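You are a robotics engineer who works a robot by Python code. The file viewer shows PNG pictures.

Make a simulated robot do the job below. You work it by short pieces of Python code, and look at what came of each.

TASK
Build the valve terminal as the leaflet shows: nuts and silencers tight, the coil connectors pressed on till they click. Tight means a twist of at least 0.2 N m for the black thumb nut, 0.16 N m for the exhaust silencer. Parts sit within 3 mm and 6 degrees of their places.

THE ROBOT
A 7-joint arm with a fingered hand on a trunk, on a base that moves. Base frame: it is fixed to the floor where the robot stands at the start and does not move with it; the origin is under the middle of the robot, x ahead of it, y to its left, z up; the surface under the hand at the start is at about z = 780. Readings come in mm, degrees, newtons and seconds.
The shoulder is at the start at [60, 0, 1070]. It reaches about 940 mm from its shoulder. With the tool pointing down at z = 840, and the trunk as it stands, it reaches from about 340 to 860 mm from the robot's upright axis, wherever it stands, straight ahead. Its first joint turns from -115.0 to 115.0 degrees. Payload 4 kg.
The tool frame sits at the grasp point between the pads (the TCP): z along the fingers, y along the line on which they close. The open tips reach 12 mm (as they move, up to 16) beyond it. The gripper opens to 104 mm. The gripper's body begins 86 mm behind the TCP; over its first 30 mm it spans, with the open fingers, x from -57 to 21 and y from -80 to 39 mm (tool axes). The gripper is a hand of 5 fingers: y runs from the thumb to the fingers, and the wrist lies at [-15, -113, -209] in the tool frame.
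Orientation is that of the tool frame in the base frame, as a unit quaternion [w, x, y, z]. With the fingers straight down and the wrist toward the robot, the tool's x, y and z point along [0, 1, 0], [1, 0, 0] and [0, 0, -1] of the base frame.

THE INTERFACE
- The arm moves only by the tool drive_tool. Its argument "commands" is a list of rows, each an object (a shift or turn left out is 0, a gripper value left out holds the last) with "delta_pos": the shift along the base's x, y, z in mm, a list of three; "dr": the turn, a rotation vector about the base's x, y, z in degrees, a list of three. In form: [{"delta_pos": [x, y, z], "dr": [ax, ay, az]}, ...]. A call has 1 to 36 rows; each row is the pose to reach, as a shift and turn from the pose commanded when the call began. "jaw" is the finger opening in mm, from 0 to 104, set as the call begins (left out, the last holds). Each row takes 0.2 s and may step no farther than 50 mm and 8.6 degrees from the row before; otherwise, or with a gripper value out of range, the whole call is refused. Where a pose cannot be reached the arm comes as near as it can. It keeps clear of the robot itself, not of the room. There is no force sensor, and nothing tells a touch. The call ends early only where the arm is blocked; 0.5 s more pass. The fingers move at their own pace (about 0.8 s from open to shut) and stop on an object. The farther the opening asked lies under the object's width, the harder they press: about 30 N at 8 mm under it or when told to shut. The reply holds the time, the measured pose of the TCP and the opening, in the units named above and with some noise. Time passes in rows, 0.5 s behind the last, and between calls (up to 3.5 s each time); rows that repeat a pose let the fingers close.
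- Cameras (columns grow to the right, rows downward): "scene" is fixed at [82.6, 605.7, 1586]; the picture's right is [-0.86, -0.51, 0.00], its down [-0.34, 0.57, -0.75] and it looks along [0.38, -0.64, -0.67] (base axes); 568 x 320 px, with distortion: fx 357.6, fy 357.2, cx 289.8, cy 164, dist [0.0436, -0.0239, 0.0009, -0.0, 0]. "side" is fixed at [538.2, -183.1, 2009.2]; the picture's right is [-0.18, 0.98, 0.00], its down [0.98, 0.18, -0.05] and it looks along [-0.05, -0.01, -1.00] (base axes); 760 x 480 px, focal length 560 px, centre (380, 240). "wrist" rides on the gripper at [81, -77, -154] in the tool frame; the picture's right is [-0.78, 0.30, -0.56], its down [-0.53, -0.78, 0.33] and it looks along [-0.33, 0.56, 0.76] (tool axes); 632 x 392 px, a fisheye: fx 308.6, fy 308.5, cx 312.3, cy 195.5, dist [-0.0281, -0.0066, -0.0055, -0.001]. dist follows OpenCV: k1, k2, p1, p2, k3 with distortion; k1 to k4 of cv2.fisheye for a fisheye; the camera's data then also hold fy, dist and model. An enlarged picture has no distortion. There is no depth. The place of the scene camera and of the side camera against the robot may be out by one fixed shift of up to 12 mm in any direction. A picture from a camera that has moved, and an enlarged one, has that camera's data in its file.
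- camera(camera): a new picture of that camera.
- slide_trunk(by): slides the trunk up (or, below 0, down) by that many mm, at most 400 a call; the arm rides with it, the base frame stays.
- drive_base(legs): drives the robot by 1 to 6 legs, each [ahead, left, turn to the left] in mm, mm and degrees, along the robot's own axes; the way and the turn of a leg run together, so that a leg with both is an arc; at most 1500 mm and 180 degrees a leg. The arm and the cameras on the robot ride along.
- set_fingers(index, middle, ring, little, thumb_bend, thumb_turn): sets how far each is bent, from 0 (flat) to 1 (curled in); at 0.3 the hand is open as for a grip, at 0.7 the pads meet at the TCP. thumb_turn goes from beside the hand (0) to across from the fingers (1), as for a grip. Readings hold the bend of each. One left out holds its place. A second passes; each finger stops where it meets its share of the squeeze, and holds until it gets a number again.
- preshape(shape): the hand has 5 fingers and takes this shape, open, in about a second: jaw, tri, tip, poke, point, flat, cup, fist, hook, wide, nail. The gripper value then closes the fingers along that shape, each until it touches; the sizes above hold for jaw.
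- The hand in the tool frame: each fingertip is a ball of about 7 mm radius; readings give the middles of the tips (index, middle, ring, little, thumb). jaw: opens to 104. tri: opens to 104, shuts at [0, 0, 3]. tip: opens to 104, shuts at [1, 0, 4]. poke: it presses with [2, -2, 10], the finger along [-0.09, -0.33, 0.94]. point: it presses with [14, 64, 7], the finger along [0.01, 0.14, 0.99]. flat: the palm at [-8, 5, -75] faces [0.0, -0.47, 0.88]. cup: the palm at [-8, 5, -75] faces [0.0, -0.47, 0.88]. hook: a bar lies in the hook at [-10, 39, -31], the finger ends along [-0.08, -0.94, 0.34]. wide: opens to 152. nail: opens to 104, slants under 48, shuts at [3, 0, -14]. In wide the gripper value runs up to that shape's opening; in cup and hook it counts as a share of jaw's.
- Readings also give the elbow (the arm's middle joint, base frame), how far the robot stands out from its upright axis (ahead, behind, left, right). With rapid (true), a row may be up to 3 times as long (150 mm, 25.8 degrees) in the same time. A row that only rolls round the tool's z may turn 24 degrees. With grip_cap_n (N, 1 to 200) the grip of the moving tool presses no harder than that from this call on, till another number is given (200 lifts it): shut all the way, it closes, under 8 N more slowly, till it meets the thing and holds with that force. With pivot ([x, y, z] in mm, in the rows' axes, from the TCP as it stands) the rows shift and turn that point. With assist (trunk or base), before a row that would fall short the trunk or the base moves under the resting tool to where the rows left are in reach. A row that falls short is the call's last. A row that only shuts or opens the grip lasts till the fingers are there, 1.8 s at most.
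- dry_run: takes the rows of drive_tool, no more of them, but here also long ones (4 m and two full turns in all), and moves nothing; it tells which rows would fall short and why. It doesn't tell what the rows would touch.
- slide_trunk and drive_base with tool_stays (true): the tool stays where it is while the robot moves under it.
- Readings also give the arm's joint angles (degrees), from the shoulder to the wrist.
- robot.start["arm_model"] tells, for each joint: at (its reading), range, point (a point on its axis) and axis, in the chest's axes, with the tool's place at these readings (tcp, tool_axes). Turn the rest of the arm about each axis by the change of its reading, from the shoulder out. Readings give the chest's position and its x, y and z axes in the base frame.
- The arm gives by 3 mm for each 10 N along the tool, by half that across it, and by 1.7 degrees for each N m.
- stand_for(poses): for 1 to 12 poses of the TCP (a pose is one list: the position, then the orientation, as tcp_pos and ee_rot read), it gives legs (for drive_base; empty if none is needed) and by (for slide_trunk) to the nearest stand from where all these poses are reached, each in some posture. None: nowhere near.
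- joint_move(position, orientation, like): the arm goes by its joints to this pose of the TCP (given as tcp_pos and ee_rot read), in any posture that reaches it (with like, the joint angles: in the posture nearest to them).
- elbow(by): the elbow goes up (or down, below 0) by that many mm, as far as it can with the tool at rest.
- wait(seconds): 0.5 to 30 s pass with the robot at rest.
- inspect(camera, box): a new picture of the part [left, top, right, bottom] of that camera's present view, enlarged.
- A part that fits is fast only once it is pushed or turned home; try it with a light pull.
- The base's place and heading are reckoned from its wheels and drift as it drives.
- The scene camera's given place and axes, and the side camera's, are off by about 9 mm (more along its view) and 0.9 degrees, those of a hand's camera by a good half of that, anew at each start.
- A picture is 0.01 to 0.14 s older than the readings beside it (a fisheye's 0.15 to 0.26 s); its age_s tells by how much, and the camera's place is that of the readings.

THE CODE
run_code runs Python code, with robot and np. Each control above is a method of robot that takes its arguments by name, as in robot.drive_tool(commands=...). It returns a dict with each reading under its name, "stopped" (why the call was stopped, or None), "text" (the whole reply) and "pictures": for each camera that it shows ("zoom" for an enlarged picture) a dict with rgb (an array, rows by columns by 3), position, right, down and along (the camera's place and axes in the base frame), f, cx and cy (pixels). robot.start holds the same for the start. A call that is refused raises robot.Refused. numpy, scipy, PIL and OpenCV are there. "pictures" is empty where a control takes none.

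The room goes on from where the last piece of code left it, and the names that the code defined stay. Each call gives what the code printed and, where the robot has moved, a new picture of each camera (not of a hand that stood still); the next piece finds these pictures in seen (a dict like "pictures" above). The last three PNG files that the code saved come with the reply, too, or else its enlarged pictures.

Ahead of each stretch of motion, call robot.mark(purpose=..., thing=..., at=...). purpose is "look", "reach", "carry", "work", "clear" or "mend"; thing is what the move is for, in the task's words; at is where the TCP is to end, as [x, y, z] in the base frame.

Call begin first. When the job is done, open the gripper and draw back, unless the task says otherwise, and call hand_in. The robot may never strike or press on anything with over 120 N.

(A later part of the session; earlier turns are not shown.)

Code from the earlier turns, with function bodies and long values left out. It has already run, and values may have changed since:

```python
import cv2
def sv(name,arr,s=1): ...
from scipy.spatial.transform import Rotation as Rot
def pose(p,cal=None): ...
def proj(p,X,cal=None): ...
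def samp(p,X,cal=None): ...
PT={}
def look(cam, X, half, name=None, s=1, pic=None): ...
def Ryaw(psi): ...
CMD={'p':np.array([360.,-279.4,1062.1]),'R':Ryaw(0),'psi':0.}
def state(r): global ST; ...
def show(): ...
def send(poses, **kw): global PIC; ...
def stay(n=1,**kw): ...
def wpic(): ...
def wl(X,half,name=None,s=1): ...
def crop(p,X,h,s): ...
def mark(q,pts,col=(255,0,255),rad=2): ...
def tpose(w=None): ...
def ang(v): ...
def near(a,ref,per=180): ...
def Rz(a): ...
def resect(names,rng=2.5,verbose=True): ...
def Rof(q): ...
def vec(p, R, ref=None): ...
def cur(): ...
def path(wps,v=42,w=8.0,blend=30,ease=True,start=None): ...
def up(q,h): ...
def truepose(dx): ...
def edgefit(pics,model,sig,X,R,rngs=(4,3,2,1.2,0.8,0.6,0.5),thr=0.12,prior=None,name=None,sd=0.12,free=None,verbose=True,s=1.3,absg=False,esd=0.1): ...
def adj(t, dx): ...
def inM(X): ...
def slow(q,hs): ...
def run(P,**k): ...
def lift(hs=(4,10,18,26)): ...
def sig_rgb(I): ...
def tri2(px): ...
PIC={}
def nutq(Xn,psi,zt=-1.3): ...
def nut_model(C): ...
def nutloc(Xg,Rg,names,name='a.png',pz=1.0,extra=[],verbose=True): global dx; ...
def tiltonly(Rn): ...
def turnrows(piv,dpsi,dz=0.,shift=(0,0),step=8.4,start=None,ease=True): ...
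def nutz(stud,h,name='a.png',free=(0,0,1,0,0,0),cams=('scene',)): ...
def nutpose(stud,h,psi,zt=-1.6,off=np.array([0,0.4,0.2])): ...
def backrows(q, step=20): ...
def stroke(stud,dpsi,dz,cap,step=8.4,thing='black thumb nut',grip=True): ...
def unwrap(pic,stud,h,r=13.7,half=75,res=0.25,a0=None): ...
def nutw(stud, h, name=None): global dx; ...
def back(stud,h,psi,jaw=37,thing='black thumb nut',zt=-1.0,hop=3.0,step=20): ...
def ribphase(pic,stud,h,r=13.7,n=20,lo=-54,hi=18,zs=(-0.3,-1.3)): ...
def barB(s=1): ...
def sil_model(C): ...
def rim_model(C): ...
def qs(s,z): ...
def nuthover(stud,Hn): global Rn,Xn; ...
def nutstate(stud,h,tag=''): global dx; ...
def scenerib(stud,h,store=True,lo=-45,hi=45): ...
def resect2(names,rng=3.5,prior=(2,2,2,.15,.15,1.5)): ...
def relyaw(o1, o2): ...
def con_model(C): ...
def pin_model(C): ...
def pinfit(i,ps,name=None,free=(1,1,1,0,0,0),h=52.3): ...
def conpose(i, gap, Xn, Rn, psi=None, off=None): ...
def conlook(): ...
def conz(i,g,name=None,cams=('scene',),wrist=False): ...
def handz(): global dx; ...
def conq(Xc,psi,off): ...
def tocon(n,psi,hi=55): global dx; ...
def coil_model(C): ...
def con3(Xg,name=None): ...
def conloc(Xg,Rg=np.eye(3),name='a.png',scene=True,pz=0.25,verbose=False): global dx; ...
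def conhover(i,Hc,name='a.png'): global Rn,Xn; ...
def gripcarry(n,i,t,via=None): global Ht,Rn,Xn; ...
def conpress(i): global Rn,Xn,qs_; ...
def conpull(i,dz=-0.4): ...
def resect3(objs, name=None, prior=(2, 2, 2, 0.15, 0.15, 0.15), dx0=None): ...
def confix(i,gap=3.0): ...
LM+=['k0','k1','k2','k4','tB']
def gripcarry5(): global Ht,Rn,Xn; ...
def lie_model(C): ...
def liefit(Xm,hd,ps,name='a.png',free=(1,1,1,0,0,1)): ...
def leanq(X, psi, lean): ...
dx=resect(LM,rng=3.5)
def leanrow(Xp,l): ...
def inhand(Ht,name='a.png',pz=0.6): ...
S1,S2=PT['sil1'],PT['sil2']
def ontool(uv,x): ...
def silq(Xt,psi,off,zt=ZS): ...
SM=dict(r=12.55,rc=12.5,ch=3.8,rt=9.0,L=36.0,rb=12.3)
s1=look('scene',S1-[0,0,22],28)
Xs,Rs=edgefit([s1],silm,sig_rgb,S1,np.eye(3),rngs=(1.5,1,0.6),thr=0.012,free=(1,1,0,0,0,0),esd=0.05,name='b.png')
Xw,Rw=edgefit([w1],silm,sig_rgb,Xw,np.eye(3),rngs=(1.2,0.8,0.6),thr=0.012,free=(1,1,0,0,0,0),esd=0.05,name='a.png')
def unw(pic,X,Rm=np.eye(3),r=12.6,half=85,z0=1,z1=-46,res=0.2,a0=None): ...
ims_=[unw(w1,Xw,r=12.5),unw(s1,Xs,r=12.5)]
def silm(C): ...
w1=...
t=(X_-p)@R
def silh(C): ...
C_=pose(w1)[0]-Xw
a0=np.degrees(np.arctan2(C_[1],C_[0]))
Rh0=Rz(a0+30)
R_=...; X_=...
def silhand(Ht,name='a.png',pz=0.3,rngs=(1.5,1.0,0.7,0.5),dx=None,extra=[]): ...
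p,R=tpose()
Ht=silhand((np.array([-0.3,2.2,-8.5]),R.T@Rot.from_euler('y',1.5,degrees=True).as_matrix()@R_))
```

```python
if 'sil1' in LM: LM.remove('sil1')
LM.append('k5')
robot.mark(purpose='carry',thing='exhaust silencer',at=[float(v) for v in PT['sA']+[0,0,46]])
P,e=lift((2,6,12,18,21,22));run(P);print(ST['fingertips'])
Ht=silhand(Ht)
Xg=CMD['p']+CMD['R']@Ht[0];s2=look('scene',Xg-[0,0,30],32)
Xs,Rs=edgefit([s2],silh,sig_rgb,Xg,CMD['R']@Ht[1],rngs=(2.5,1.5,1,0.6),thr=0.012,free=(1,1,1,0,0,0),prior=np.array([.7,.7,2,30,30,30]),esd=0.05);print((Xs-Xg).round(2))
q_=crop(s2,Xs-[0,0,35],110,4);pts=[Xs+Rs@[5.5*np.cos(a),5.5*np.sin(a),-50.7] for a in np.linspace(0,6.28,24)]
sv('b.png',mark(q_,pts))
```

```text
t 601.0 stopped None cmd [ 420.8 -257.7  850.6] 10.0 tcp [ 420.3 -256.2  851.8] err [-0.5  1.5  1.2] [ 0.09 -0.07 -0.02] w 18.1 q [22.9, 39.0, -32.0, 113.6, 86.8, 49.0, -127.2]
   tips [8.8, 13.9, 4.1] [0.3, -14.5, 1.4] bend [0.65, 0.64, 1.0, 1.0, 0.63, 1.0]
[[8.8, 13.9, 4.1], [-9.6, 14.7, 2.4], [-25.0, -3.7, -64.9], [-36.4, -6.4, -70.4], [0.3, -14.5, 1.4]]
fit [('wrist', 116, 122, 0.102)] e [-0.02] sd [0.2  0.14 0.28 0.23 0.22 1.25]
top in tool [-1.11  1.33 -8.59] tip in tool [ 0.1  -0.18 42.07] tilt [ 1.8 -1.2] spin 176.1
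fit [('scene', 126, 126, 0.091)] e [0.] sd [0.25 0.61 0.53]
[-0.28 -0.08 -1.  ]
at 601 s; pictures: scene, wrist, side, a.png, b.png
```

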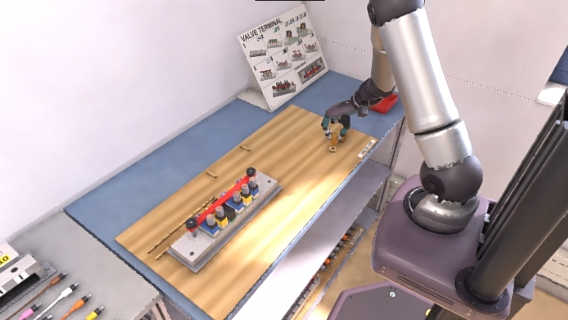

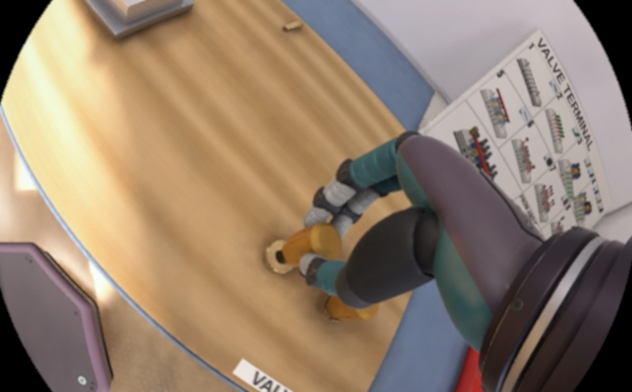

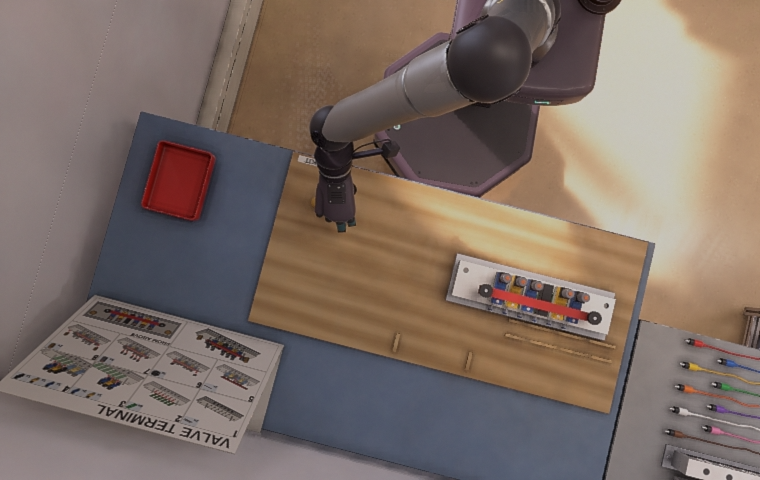

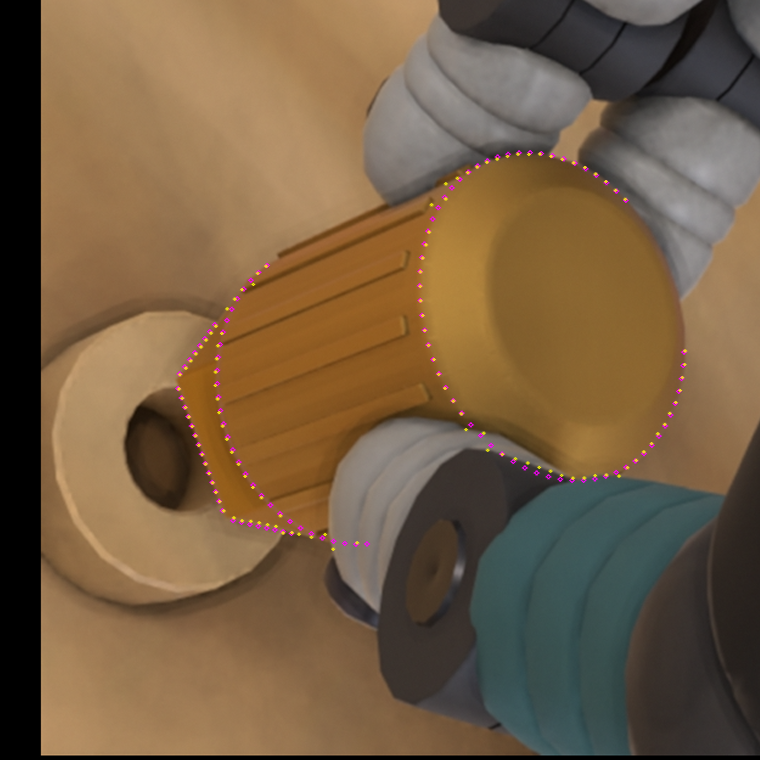

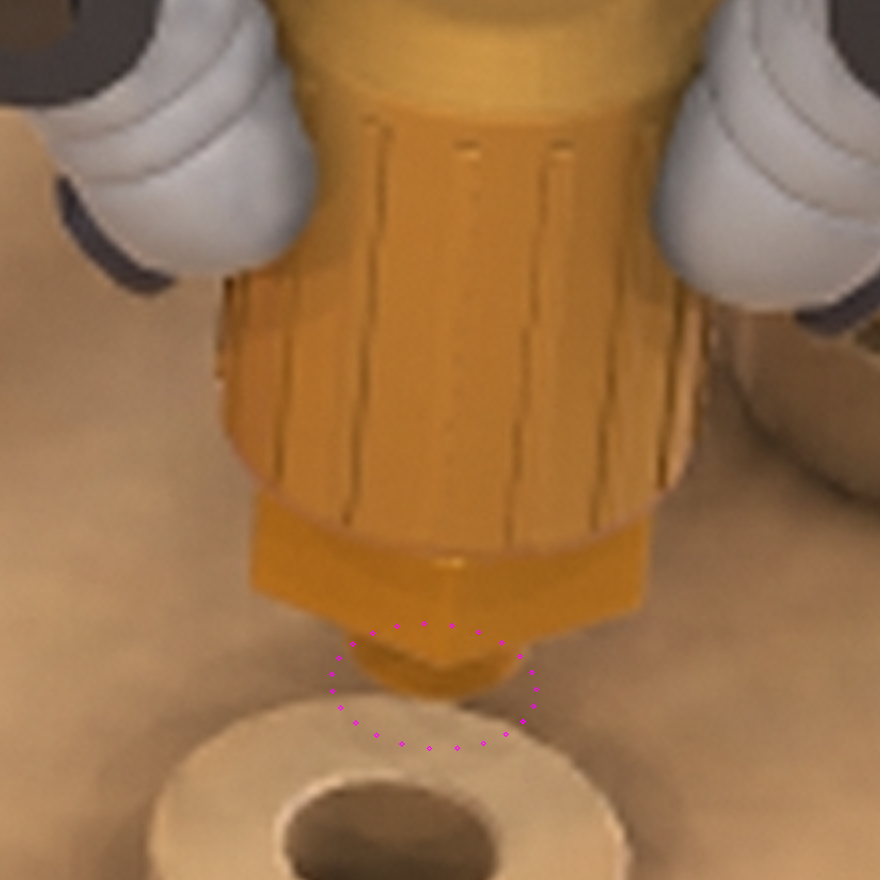

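```python
SL=48.0
def silpose(hole,gap,Ht,psi,off):
    # tool pose at yaw psi that holds the silencer upright with its tip 'gap' over the hole
    R0=Ryaw(psi);a=R0@Ht[1][:,2];ax=np.cross(a,[0,0,1.]);R=Rot.from_rotvec(ax).as_matrix()@R0
    return vec(hole+[0,0,gap+SL]-R@Ht[0]-off,R,ref=psi)
HA=PT['sA'].copy();HB=PT['sB'].copy()
q=silpose(HA,4,Ht,11,np.array([0,0.8,0.6]));print(q);c=cur()
robot.mark(purpose='carry',thing='exhaust silencer',at=[float(v) for v in q[:3]])
m=c*0.7+q*0.3;m[2]=885
P=path([m,up(q,20),q],v=34,blend=30);run(P+[P[-1]]);print(ST['fingertips'],ST['elbow'])
def silhover(hole,Ht,extra=[],pz=0.25,name='a.png'):
    global dx
    dx=resect(LM,rng=3.5);p,R=truepose(dx);print('true-cmd',(p-CMD['p']).round(2))
    Ht=silhand(Ht,dx=dx,extra=extra,pz=pz,name=name);Xn=p+R@Ht[0];Rn=R@Ht[1];e=Xn-Rn[:,2]*SL-hole;print('tip - hole',e.round(2));return Ht,Xn,Rn
Ht,Xn,Rn=silhover(HA,Ht)
sv('b.png',np.hstack([wl(HA+[0,0,25],55)['rgb'],cv2.resize(look('scene',HA+[0,0,25],40)['rgb'],(1122,632))]))
```

```text
[501.72237532   9.88474515 865.13896249  11.          -1.02060544  -1.93520942]
t 604.2 stopped None cmd [501.7   9.9 865.1] 11.0 tcp [501.6  11.2 866.2] err [-0.1  1.3  1.1] [ 0.07 -0.11  0.29] w 18.1 q [-15.8, 28.9, -22.5, 124.6, 122.5, 20.1, -130.2]
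   tips [8.8, 13.9, 4.1] [0.3, -14.5, 1.4] bend [0.65, 0.64, 1.0, 1.0, 0.63, 1.0]
[[8.8, 13.9, 4.1], [-9.6, 14.7, 2.4], [-25.0, -3.7, -64.9], [-36.4, -6.4, -70.4], [0.3, -14.5, 1.4]] [222.7, 47.5, 1376.4]
resect ['k0'] true-reported [-1.11  1.02 -0.85 -0.01 -0.    0.01] rms 0.003
true-cmd [0.41 0.93 0.82]
fit [('wrist', 116, 122, 0.098)] e [0.] sd [0.19 0.14 0.23 0.22 0.21 1.22]
top in tool [-1.1   1.53 -8.61] tip in tool [-0.11 -0.05 42.05] tilt [-0.1  0.2] spin 176.7
tip - hole [ 0.68 -0.01  4.25]
at 604 s; pictures: scene, wrist, side, a.png, b.png
```

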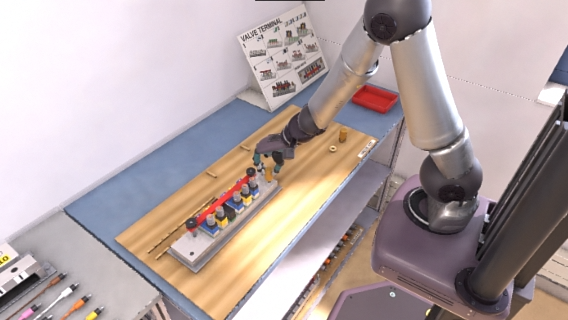

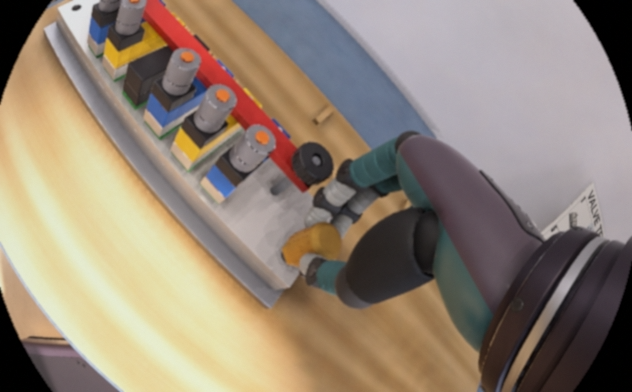

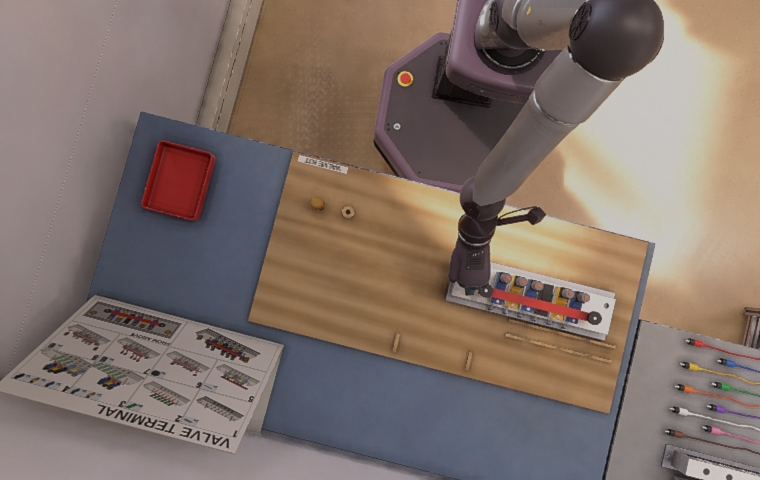

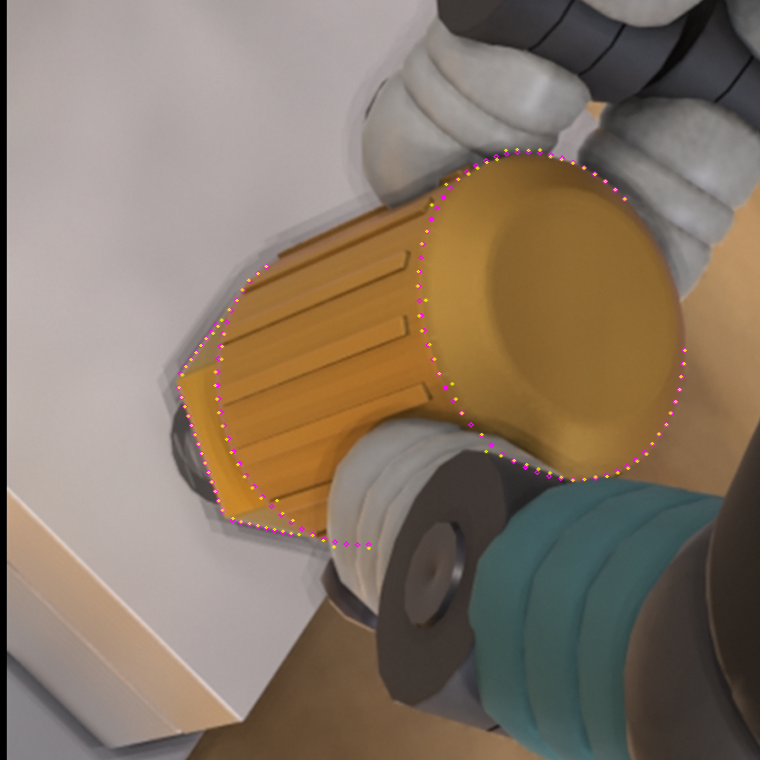

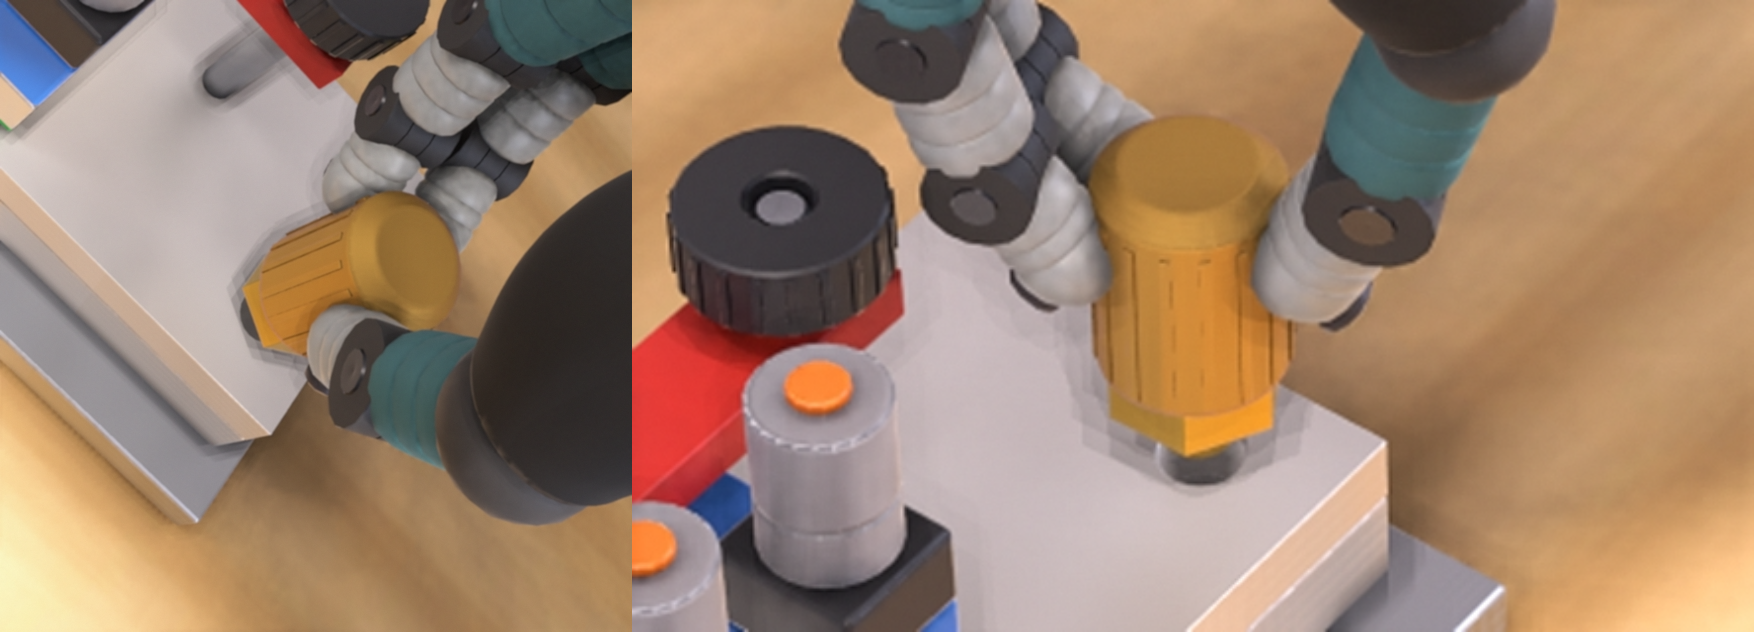

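```python
KC={}
print({k:inM(PT[k]).round(2) for k in('k0','k1','k2','k4','k5','tA','tB')})
NA=np.array([*PT['tA'][:2],0]);NB=np.array([*PT['tB'][:2],0])
XA=PT['tA']+[0,0,1.0];XA=PT['tA']+nutz(PT['tA'],1.0,name=None,cams=('scene',));XB=PT['tB']+nutz(PT['tB'],1.0,name=None,cams=('scene',));print(inM(XA),inM(XB))
def vis(X,m=40):
    w=PIC['wrist'] if 'wrist' in PIC else wpic();u=proj(w,X);q=(X-pose(w)[0])@pose(w)[1]
    return m<u[0]<632-m and m<u[1]<392-m and q[2]/np.linalg.norm(q)>0.5
objs=[(PT[k],con_model,22,12) for k in('k0','k1','k2') if vis(PT[k])]+[(XA,nut_model,20,4)]
dx=resect3(objs,name='b.png');p,R=truepose(dx);print(dx.round(2),'true-cmd',(p-CMD['p']).round(2))
Ht=silhand(Ht,dx=dx,extra=['scene'],pz=1.0);Xn=p+R@Ht[0];Rn=R@Ht[1];print('tip - hole',(Xn-Rn[:,2]*SL-HA).round(2))
w=adj(wl(HA+[0,0,8],16),dx);s_=look('scene',HA+[0,0,5],14)
cir=[HA+[6*np.cos(a),6*np.sin(a),0] for a in np.linspace(0,6.28,40)]
sv('c.png',np.hstack([mark(w,cir),mark(crop(s_,HA+[0,0,3],158,2),cir)]))
```

```text
{'k0': array([-80.09, -22.46,  72.05]), 'k1': array([-47.76, -22.81,  72.05]), 'k2': array([-15.78, -22.81,  72.  ]), 'k4': array([ 47.64, -22.85,  71.98]), 'k5': array([ 79.53, -22.72,  71.92]), 'tA': array([-112.1,   12. ,   56.3]), 'tB': array([112.05,  12.  ,  56.3 ])}
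fit [('scene', 103, 103, 0.235)] e [0.06] sd [0.1]
fit [('scene', 102, 103, 0.182)] e [0.09] sd [0.11]
[-112.1          12.           57.57576803] [112.05        12.          57.19297545]
fit [('wrist', 105, 359, 0.117), ('wrist', 120, 359, 0.164), ('wrist', 99, 359, 0.164), ('wrist', 108, 359, 0.128)] e [-0.01 -0.11 -0.11  0.06] sd [0.13 0.03 0.15 0.08 0.11 0.06]
[-1.28  1.09 -1.02 -0.07  0.11  0.09] true-cmd [0.24 1.01 0.64]
fit [('wrist', 112, 122, 0.112), ('scene', 128, 128, 0.259)] e [-0.01  0.01] sd [0.18 0.15 0.24 0.17 0.2  1.13]
top in tool [-0.94  1.25 -8.77] tip in tool [-0.07 -0.16 41.9 ] tilt [-0.2  0.4] spin 176.4
tip - hole [0.31 0.05 4.22]
at 604 s; pictures: a.png, c.png
```

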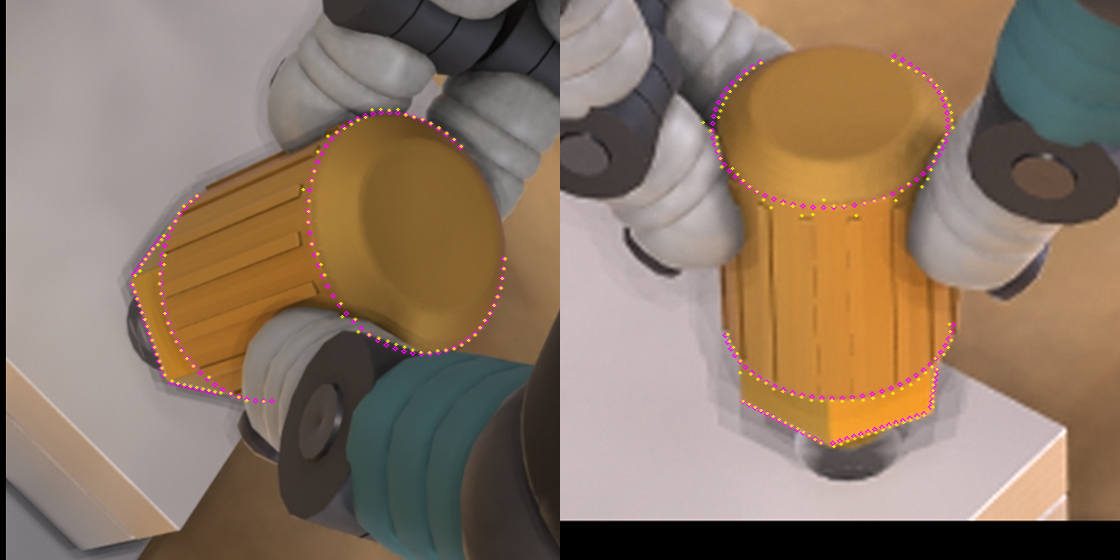

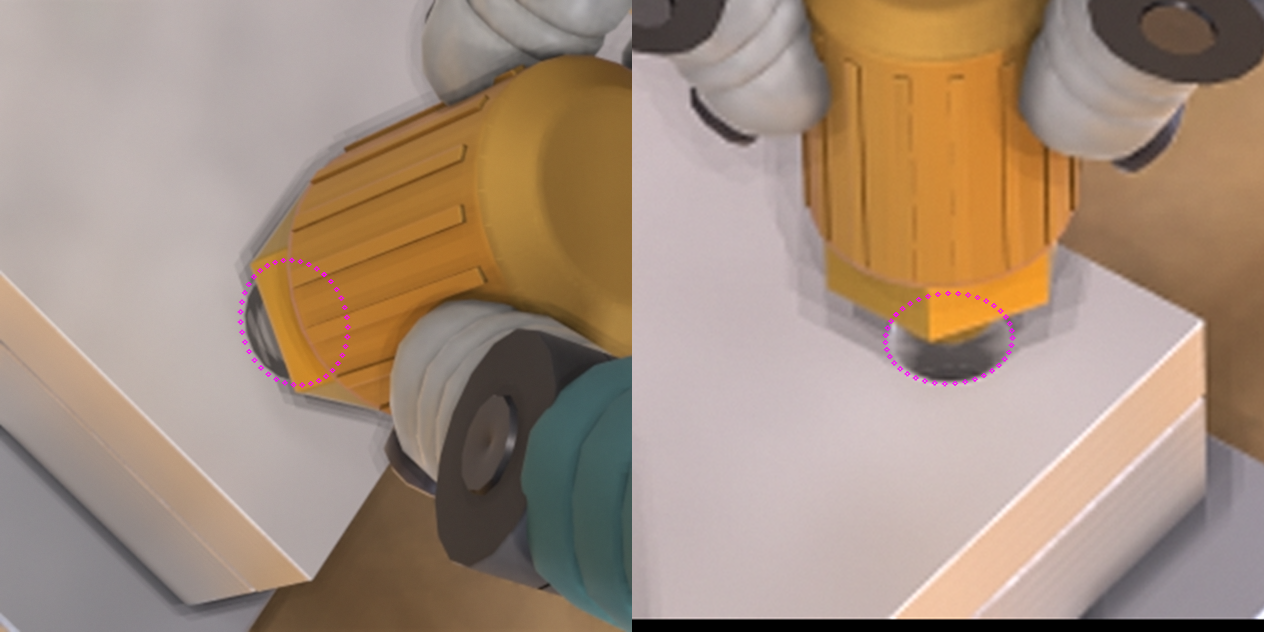

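```python
c=cur();q=up(c,-7.7);q[0]-=0.3
robot.mark(purpose='carry',thing='exhaust silencer',at=[float(v) for v in q[:3]])
run(slow(q,(5.5,3.2,1.4,0.3,0,0)))
def objs_(): return [(PT[k],con_model,22,12) for k in('k0','k1','k2','k4','k5') if vis(PT[k]) and np.linalg.norm(PT[k]-CMD['p'])<175 and free_(PT[k])]+[(X,nut_model,20,4) for X in(XA,XB) if vis(X) and np.linalg.norm(X-CMD['p'])<175 and free_(X)]
def free_(X):
    # not behind the hand in the wrist picture
    w=PIC['wrist'] if 'wrist' in PIC else wpic();u=proj(w,X)
    poly=np.array([[275,235],[310,190],[335,150],[400,115],[450,130],[560,215],[632,220],[632,392],[465,392],[465,325],[420,300],[350,325],[300,305]],np.float32)
    return cv2.pointPolygonTest(poly,(float(u[0]),float(u[1])),True)<-6
def silw(hole,h,spin,name='a.png',extra=('scene',),free=(1,1,1,1,1,1),prior=(.5,.5,3,2,2,30),rngs=(2,1.5,1.0,0.7,0.5)):
    # silencer standing in the hole, top at height h
    Xg=hole+[0,0,h];ps=[look(c,Xg-[0,0,22],28) for c in extra]
    Xn,Rn=edgefit(ps,silh,sig_rgb,Xg,Rz(spin),rngs=rngs,thr=0.012,free=free,prior=np.array(prior),esd=0.05,name=name,verbose=False)
    print('silencer top',(Xn-hole).round(2),'tilt',np.degrees(Rn[:2,2]).round(1),'spin',round(ang(Rn[:,0]),1));return Xn-hole,ang(Rn[:,0])
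dx=resect3(objs_());p,R=truepose(dx);print('true-cmd',(p-CMD['p']).round(2))
Ht=silhand(Ht,dx=dx,extra=['scene'],pz=1.0);Xn=p+R@Ht[0];Rn=R@Ht[1];print('tip - hole',(Xn-Rn[:,2]*SL-HA).round(2))
silw(HA,45,176,name='b.png',free=(0,0,1,0,0,1))
```

```text
t 605.5 stopped None cmd [501.4   9.9 857.4] 11.0 tcp [501.4  11.9 859.5] err [-0.   2.   2.1] [ 0.07 -0.11  0.29] w 17.3 q [-16.8, 30.5, -23.5, 124.5, 125.0, 21.5, -132.0]
   tips [9.7, 12.9, 3.8] [-0.3, -15.1, 1.6] bend [0.65, 0.64, 1.0, 1.0, 0.63, 1.0]
fit [('wrist', 102, 359, 0.114), ('wrist', 119, 359, 0.173), ('wrist', 99, 359, 0.138), ('wrist', 102, 359, 0.165)] e [-0.02 -0.09 -0.13  0.05] sd [0.16 0.04 0.16 0.08 0.12 0.07]
true-cmd [0.43 1.   1.17]
fit [('wrist', 116, 123, 0.082), ('scene', 128, 128, 0.162)] e [-0.01  0.02] sd [0.17 0.14 0.22 0.17 0.18 0.99]
top in tool [-1.39  1.2  -8.59] tip in tool [-0.38 -0.45 42.07] tilt [0.  0.3] spin 178.8
tip - hole [ 0.01 -0.33 -3.13]
silencer top [ 0.    0.   44.88] tilt [0. 0.] spin 179.2
at 606 s; pictures: scene, wrist, side, a.png, b.png
```

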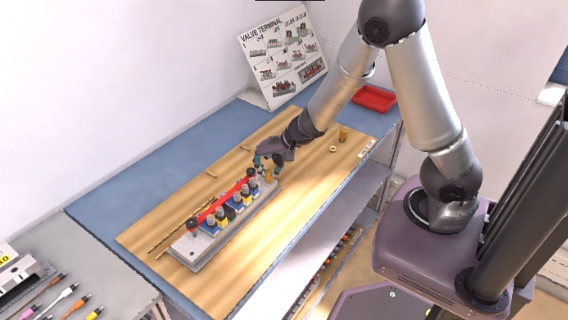

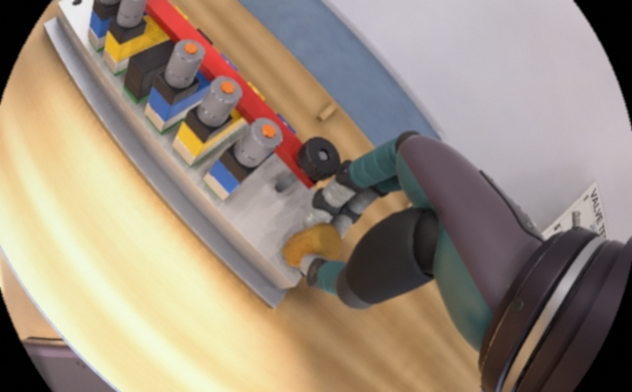

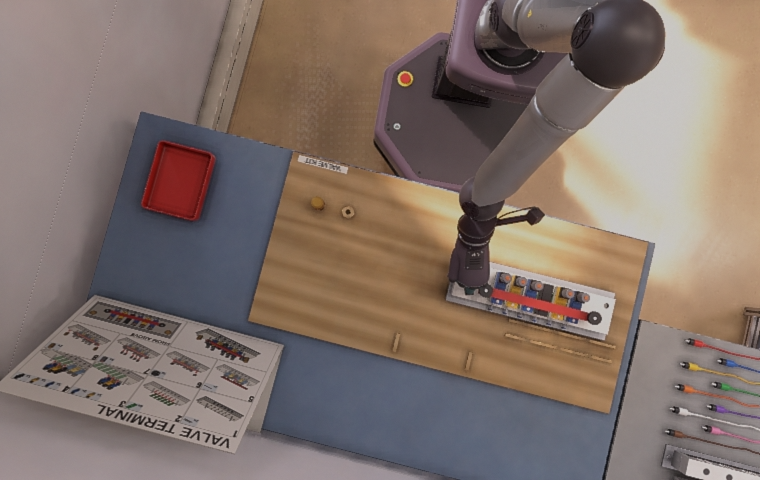

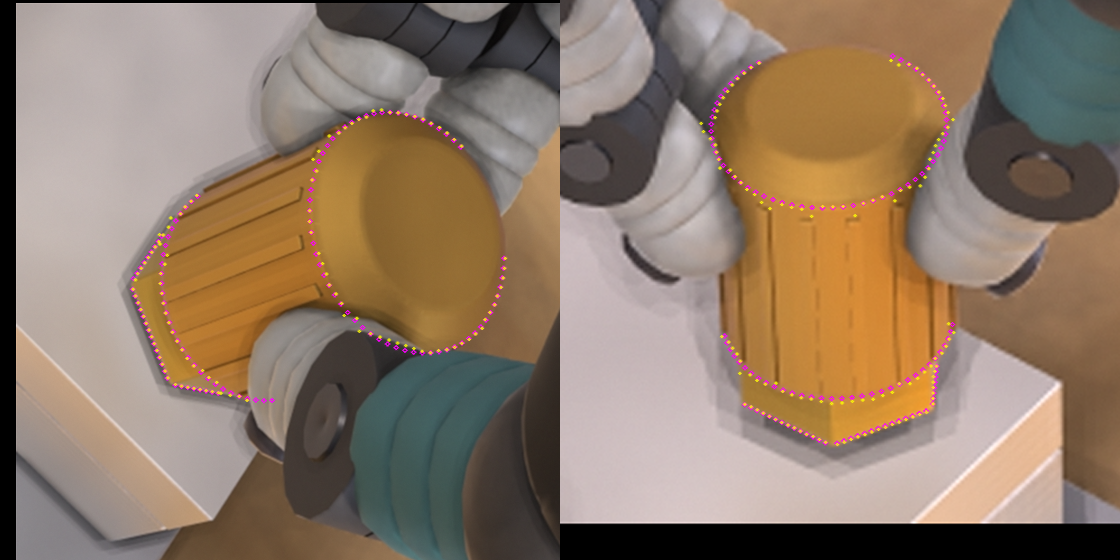

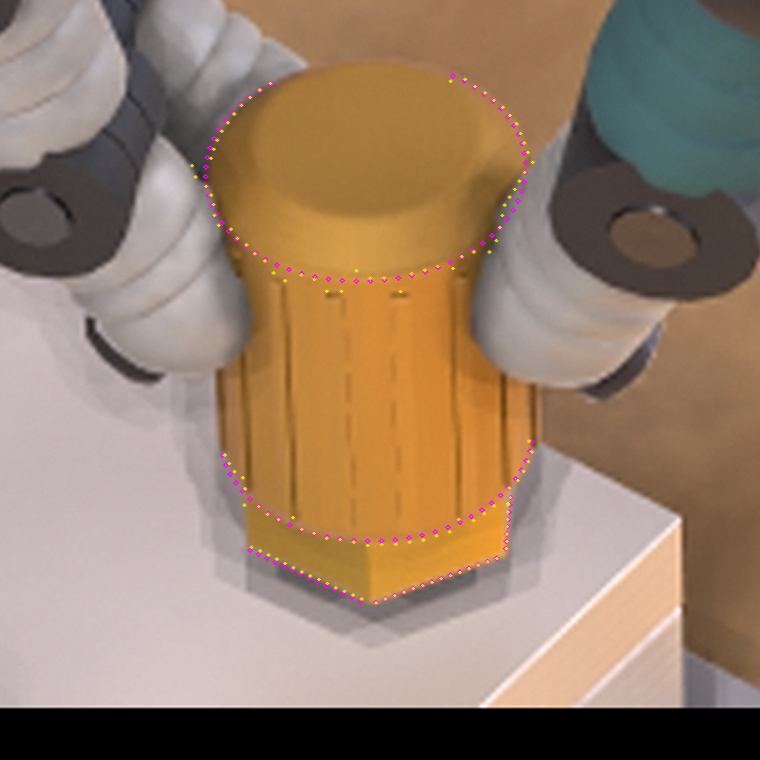

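```python
stroke(HA,-128,-1.3,20,step=8.3,thing='exhaust silencer',grip=False)
def silstate(hole,h,spin,name='a.png',scene=True):
    global dx
    ob=objs_()
    if scene: d,sp=silw(hole,h,spin,name='b.png',free=(0,0,1,0,0,1));h=d[2];spin=sp
    dx=resect(LM,rng=3.5,verbose=False) if len(ob)<2 else resect3(ob)
    p,R=truepose(dx);Xg=hole+[0,0,h]
    Xn,Rn=edgefit([adj(wl(Xg-[0,0,22],30),dx)],silh,sig_rgb,Xg,Rz(spin),rngs=(2,1.5,1,.7,.5),thr=0.012,prior=np.array([2,2,.2,30,30,30]),esd=0.05,name=name,verbose=False)
    print(len(ob),'true-cmd',(p-CMD['p']).round(2),'top-hole',(Xn-hole).round(2),'tilt',np.degrees(Rn[:2,2]).round(1),'spin',round(ang(Rn[:,0]),1),'top in tool',((Xn-p)@R).round(2))
    return h,ang(Rn[:,0])
hs,sp=silstate(HA,44.5,179-128)
```

```text
t 609.8 stopped None cmd [504.1  10.6 856.1] -117.0 tcp [505.5  12.2 858.2] err [1.4 1.6 2.1] [-0.37  0.08  0.16] w 17.5 q [-24.9, 47.5, -15.4, 88.0, 161.6, -72.9, -42.1]
   tips [9.3, 14.4, 4.7] [-0.3, -14.3, 1.8] bend [0.65, 0.64, 1.0, 1.0, 0.64, 1.0]
[[9.3, 14.4, 4.7], [-9.2, 15.4, 2.7], [-25.0, -3.7, -64.9], [-36.4, -6.4, -70.4], [-0.3, -14.3, 1.8]]
silencer top [ 0.    0.   44.28] tilt [0. 0.] spin 49.4
0 true-cmd [-0.67  0.37  1.14] top-hole [-0.6  -0.18 44.3 ] tilt [-0.7 -0.3] spin 44.7 top in tool [-0.65  1.88 -9.34]
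at 610 s; pictures: scene, wrist, side, b.png, a.png
```

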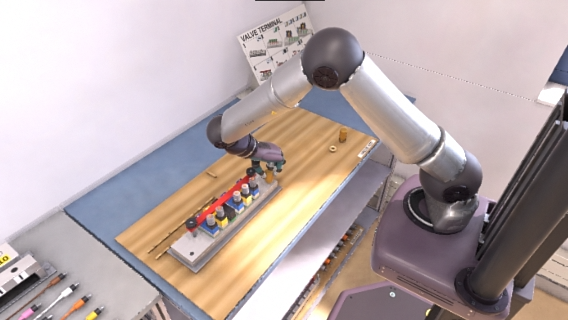

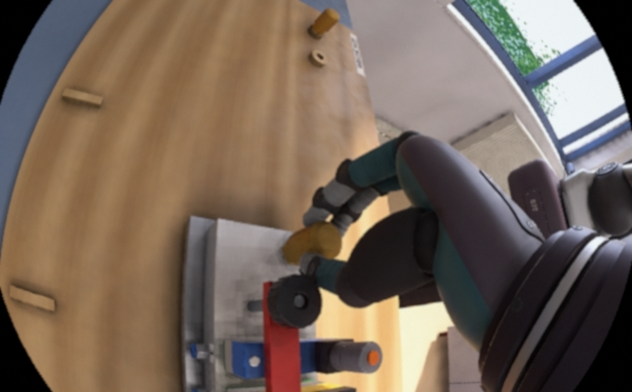

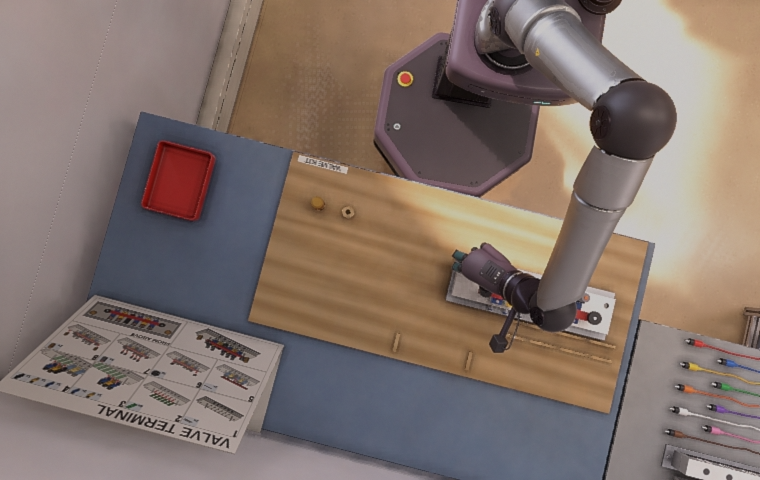

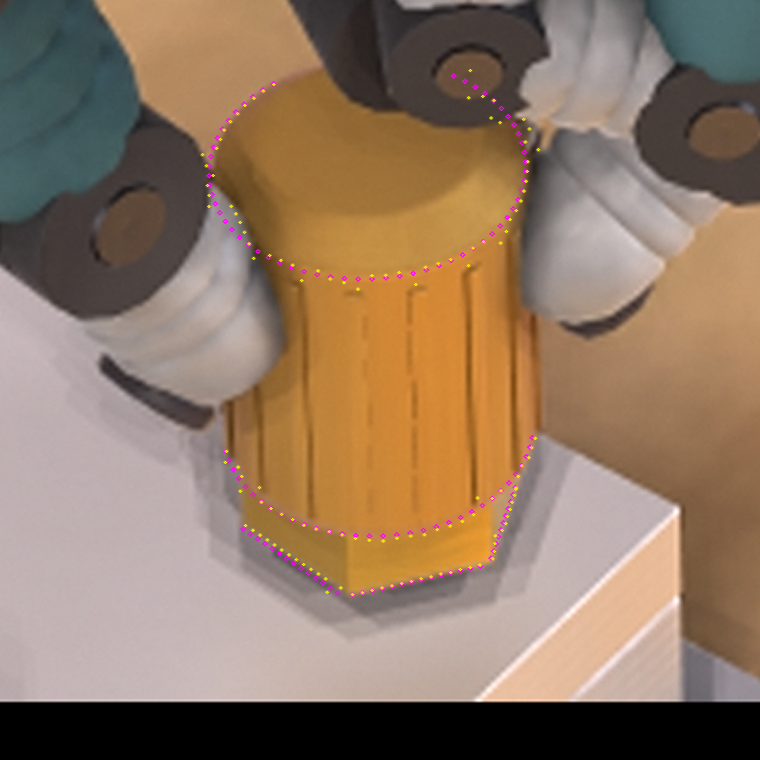

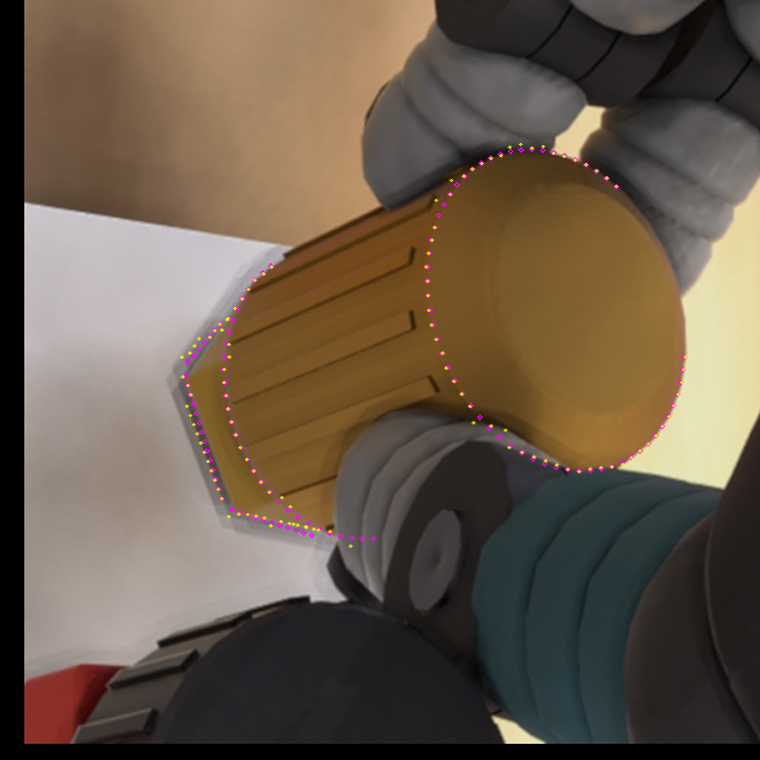

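```python
OFFS=np.array([0,0.6,0.8])
def silgrip(hole,h,psi): R=Ryaw(psi);return np.array([*(hole+[0,0,h]-R@[-0.3,0.9,-8.6]-OFFS),psi,0,0])
def sback(hole,h,psi,jaw=31):
    q=silgrip(hole,h,psi);c=cur();piv=hole-OFFS
    q1=silgrip(hole,h,c[3]+7*np.sign(psi-c[3]));P=[(q1[:3],Rof(q1),q1[3])]
    P+=turnrows(piv,psi-q1[3],step=21,start=P[0])
    robot.mark(purpose='work',thing='exhaust silencer (open and turn back for the next stroke)',at=[float(v) for v in q[:3]])
    send([(CMD['p'].copy(),CMD['R'],CMD['psi'])]+P,jaw=jaw)
def sstroke(hole,dpsi,cap=15,dz=None,step=12):
    P=turnrows(hole-OFFS,dpsi,dpsi/360*1.5-0.2 if dz is None else dz,step=step)
    robot.mark(purpose='work',thing='exhaust silencer',at=[float(v) for v in P[-1][0]])
    run([(CMD['p'].copy(),CMD['R'],CMD['psi'])]+P+[P[-1]],jaw=13,grip_cap_n=cap);print(ST['fingertips'])
sback(HA,hs,8);show()
d,sp=silw(HA,hs,49,name=None,free=(0,0,1,0,0,1))
sv('c.png',np.hstack([wl(HA+[15,15,40],45)['rgb'],cv2.resize(look('scene',HA+[10,10,35],36)['rgb'],(1122,632))]))
hs,sp=silstate(HA,hs,sp)
```

```text
t 614.0 stopped None cmd [502.    9.6 857.3] 8.0 tcp [501.5  10.9 858.8] err [-0.5  1.3  1.5] [-0.01  0.16  0.03] w 31.0 q [23.2, 30.4, 22.5, 123.4, 16.0, -8.2, -31.8]
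   tips [9.1, 22.7, 4.1] [-0.1, -23.9, 2.5] bend [0.58, 0.58, 0.95, 0.96, 0.59, 1.0]
silencer top [ 0.   0.  44.3] tilt [0. 0.] spin 49.3
silencer top [ 0.    0.   44.31] tilt [0. 0.] spin 49.3
fit [('wrist', 105, 359, 0.203), ('wrist', 120, 359, 0.195), ('wrist', 99, 359, 0.156), ('wrist', 101, 359, 0.119)] e [ 0.05 -0.08 -0.11  0.08] sd [0.13 0.04 0.15 0.08 0.12 0.06]
4 true-cmd [ 0.12  0.85 -0.08] top-hole [ 0.47 -0.27 44.33] tilt [0.3 0.1] spin 50.1 top in tool [-0.91  1.12 -9.54]
at 614 s; pictures: scene, wrist, side, c.png, b.png, a.png
```

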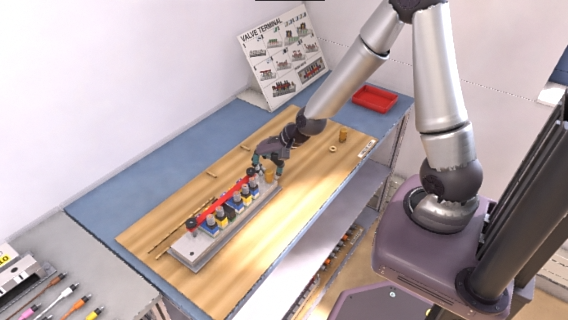

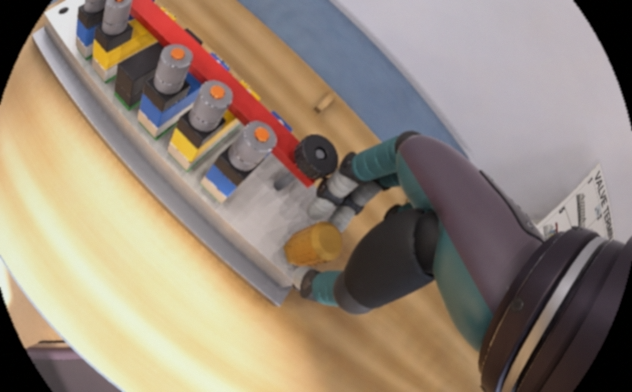

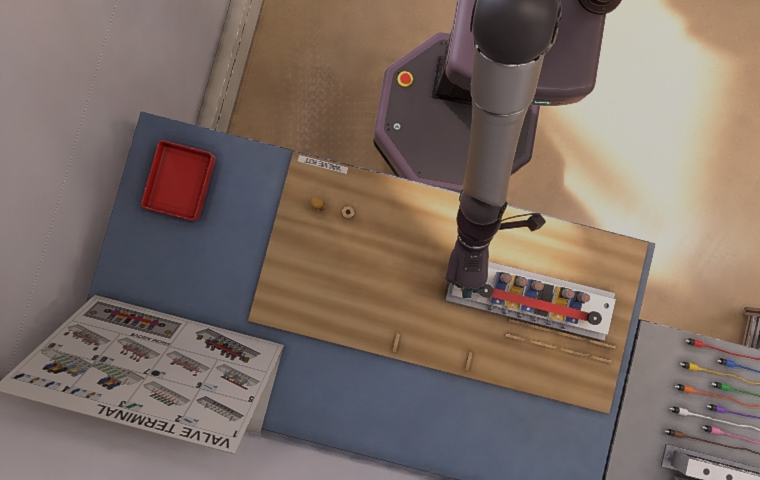

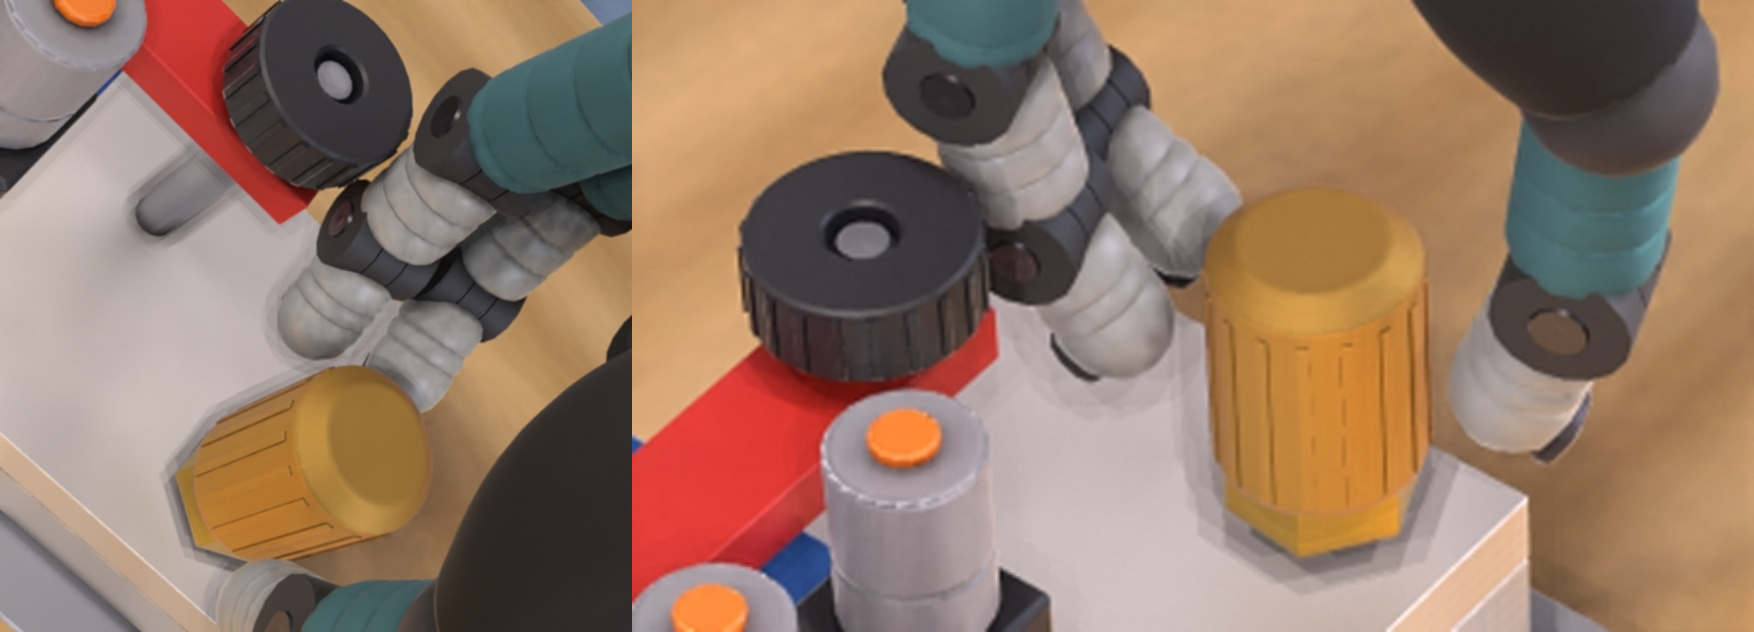

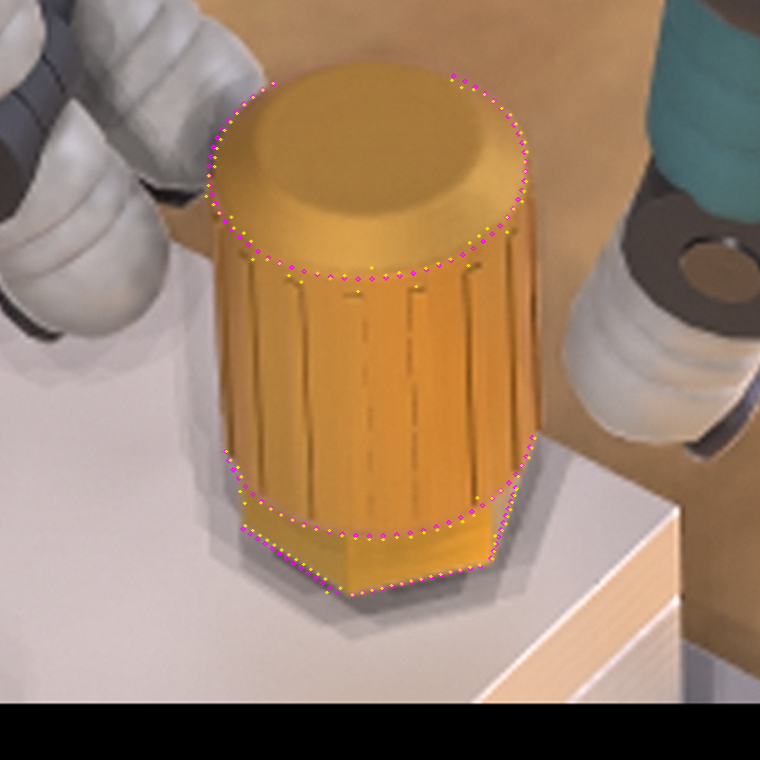

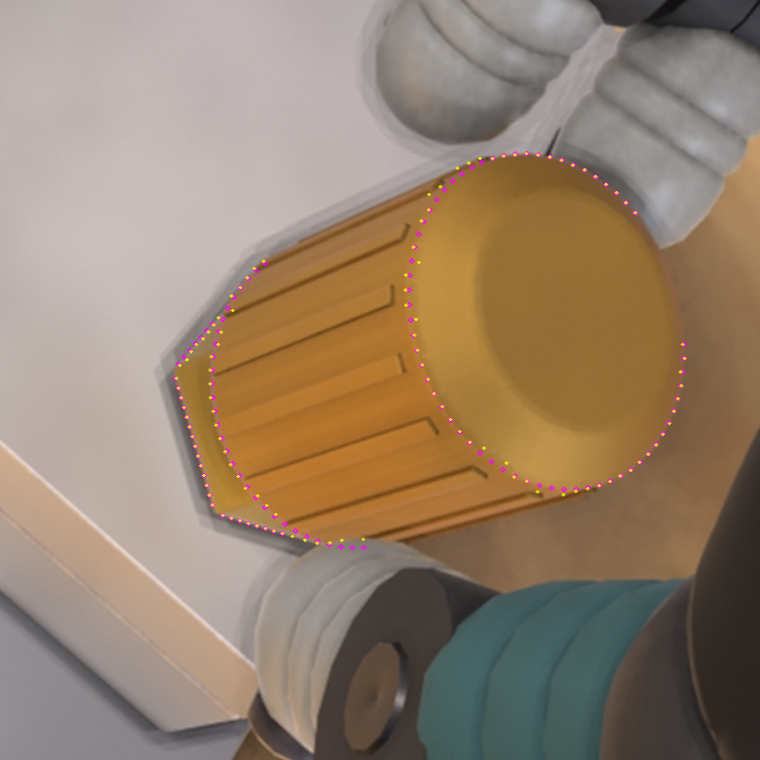

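```python
def sread(hole,h,spin,name=None):
    d,s=silw(hole,h,spin,name=name,free=(0,0,1,0,0,1));return d[2],s
for k in range(3):
    if k: sback(HA,hs,6)
    dp=-113-CMD['psi'];sstroke(HA,dp)
    h1,s1_=sread(HA,hs+dp/240,sp+dp,name='a.png');print('  dh',round(h1-hs,2),'slip',round(near(s1_,sp+dp,60)-(sp+dp),1))
    if abs(h1-hs-dp/240)>0.25: hs,sp=h1,s1_;break
    hs,sp=h1,s1_
```

```text
t 618.1 stopped None cmd [503.6  10.1 856.6] -113.0 tcp [503.7  10.7 857.6] err [0.1 0.6 1. ] [-0.16  0.38 -0.07] w 16.9 q [-15.6, 44.5, -1.7, 91.4, 150.9, -71.0, -36.6]
   tips [8.7, 15.6, 4.3] [0.0, -16.2, 2.6] bend [0.63, 0.64, 1.0, 1.0, 0.63, 1.0]
[[8.7, 15.6, 4.3], [-10.0, 15.2, 3.8], [-25.3, -4.9, -65.3], [-37.2, -5.3, -70.3], [0.0, -16.2, 2.6]]
silencer top [ 0.    0.   43.89] tilt [0. 0.] spin -71.8
  dh -0.42 slip -0.9
t 625.6 stopped None cmd [503.6  10.1 856.2] -113.0 tcp [502.4  11.9 857.5] err [-1.2  1.8  1.3] [-0.34  0.07 -0.18] w 17.8 q [-15.1, 44.4, -1.0, 91.5, 150.2, -71.2, -36.0]
   tips [7.5, 14.9, 3.7] [-0.2, -17.5, 2.4] bend [0.64, 0.64, 1.0, 1.0, 0.62, 1.0]
[[7.5, 14.9, 3.7], [-8.3, 15.5, 3.8], [-25.3, -4.5, -65.0], [-36.9, -5.7, -70.8], [-0.2, -17.5, 2.4]]
silencer top [ 0.    0.   43.48] tilt [0. 0.] spin 171.0
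  dh -0.41 slip 1.8
t 632.5 stopped None cmd [503.6  10.1 855.8] -113.0 tcp [504.3  12.2 857.2] err [0.7 2.1 1.4] [ 0.09 -0.14 -0.07] w 16.9 q [-15.4, 44.5, -1.4, 91.6, 150.5, -70.8, -36.1]
   tips [9.7, 16.1, 4.5] [1.1, -16.5, 3.3] bend [0.63, 0.63, 1.0, 1.0, 0.64, 1.0]
[[9.7, 16.1, 4.5], [-8.0, 15.9, 3.7], [-24.9, -4.2, -65.4], [-36.5, -5.5, -71.9], [1.1, -16.5, 3.3]]
silencer top [ 0.    0.   43.11] tilt [0. 0.] spin 52.0
  dh -0.37 slip 0.1
at 633 s; pictures: scene, wrist, side, a.png
```

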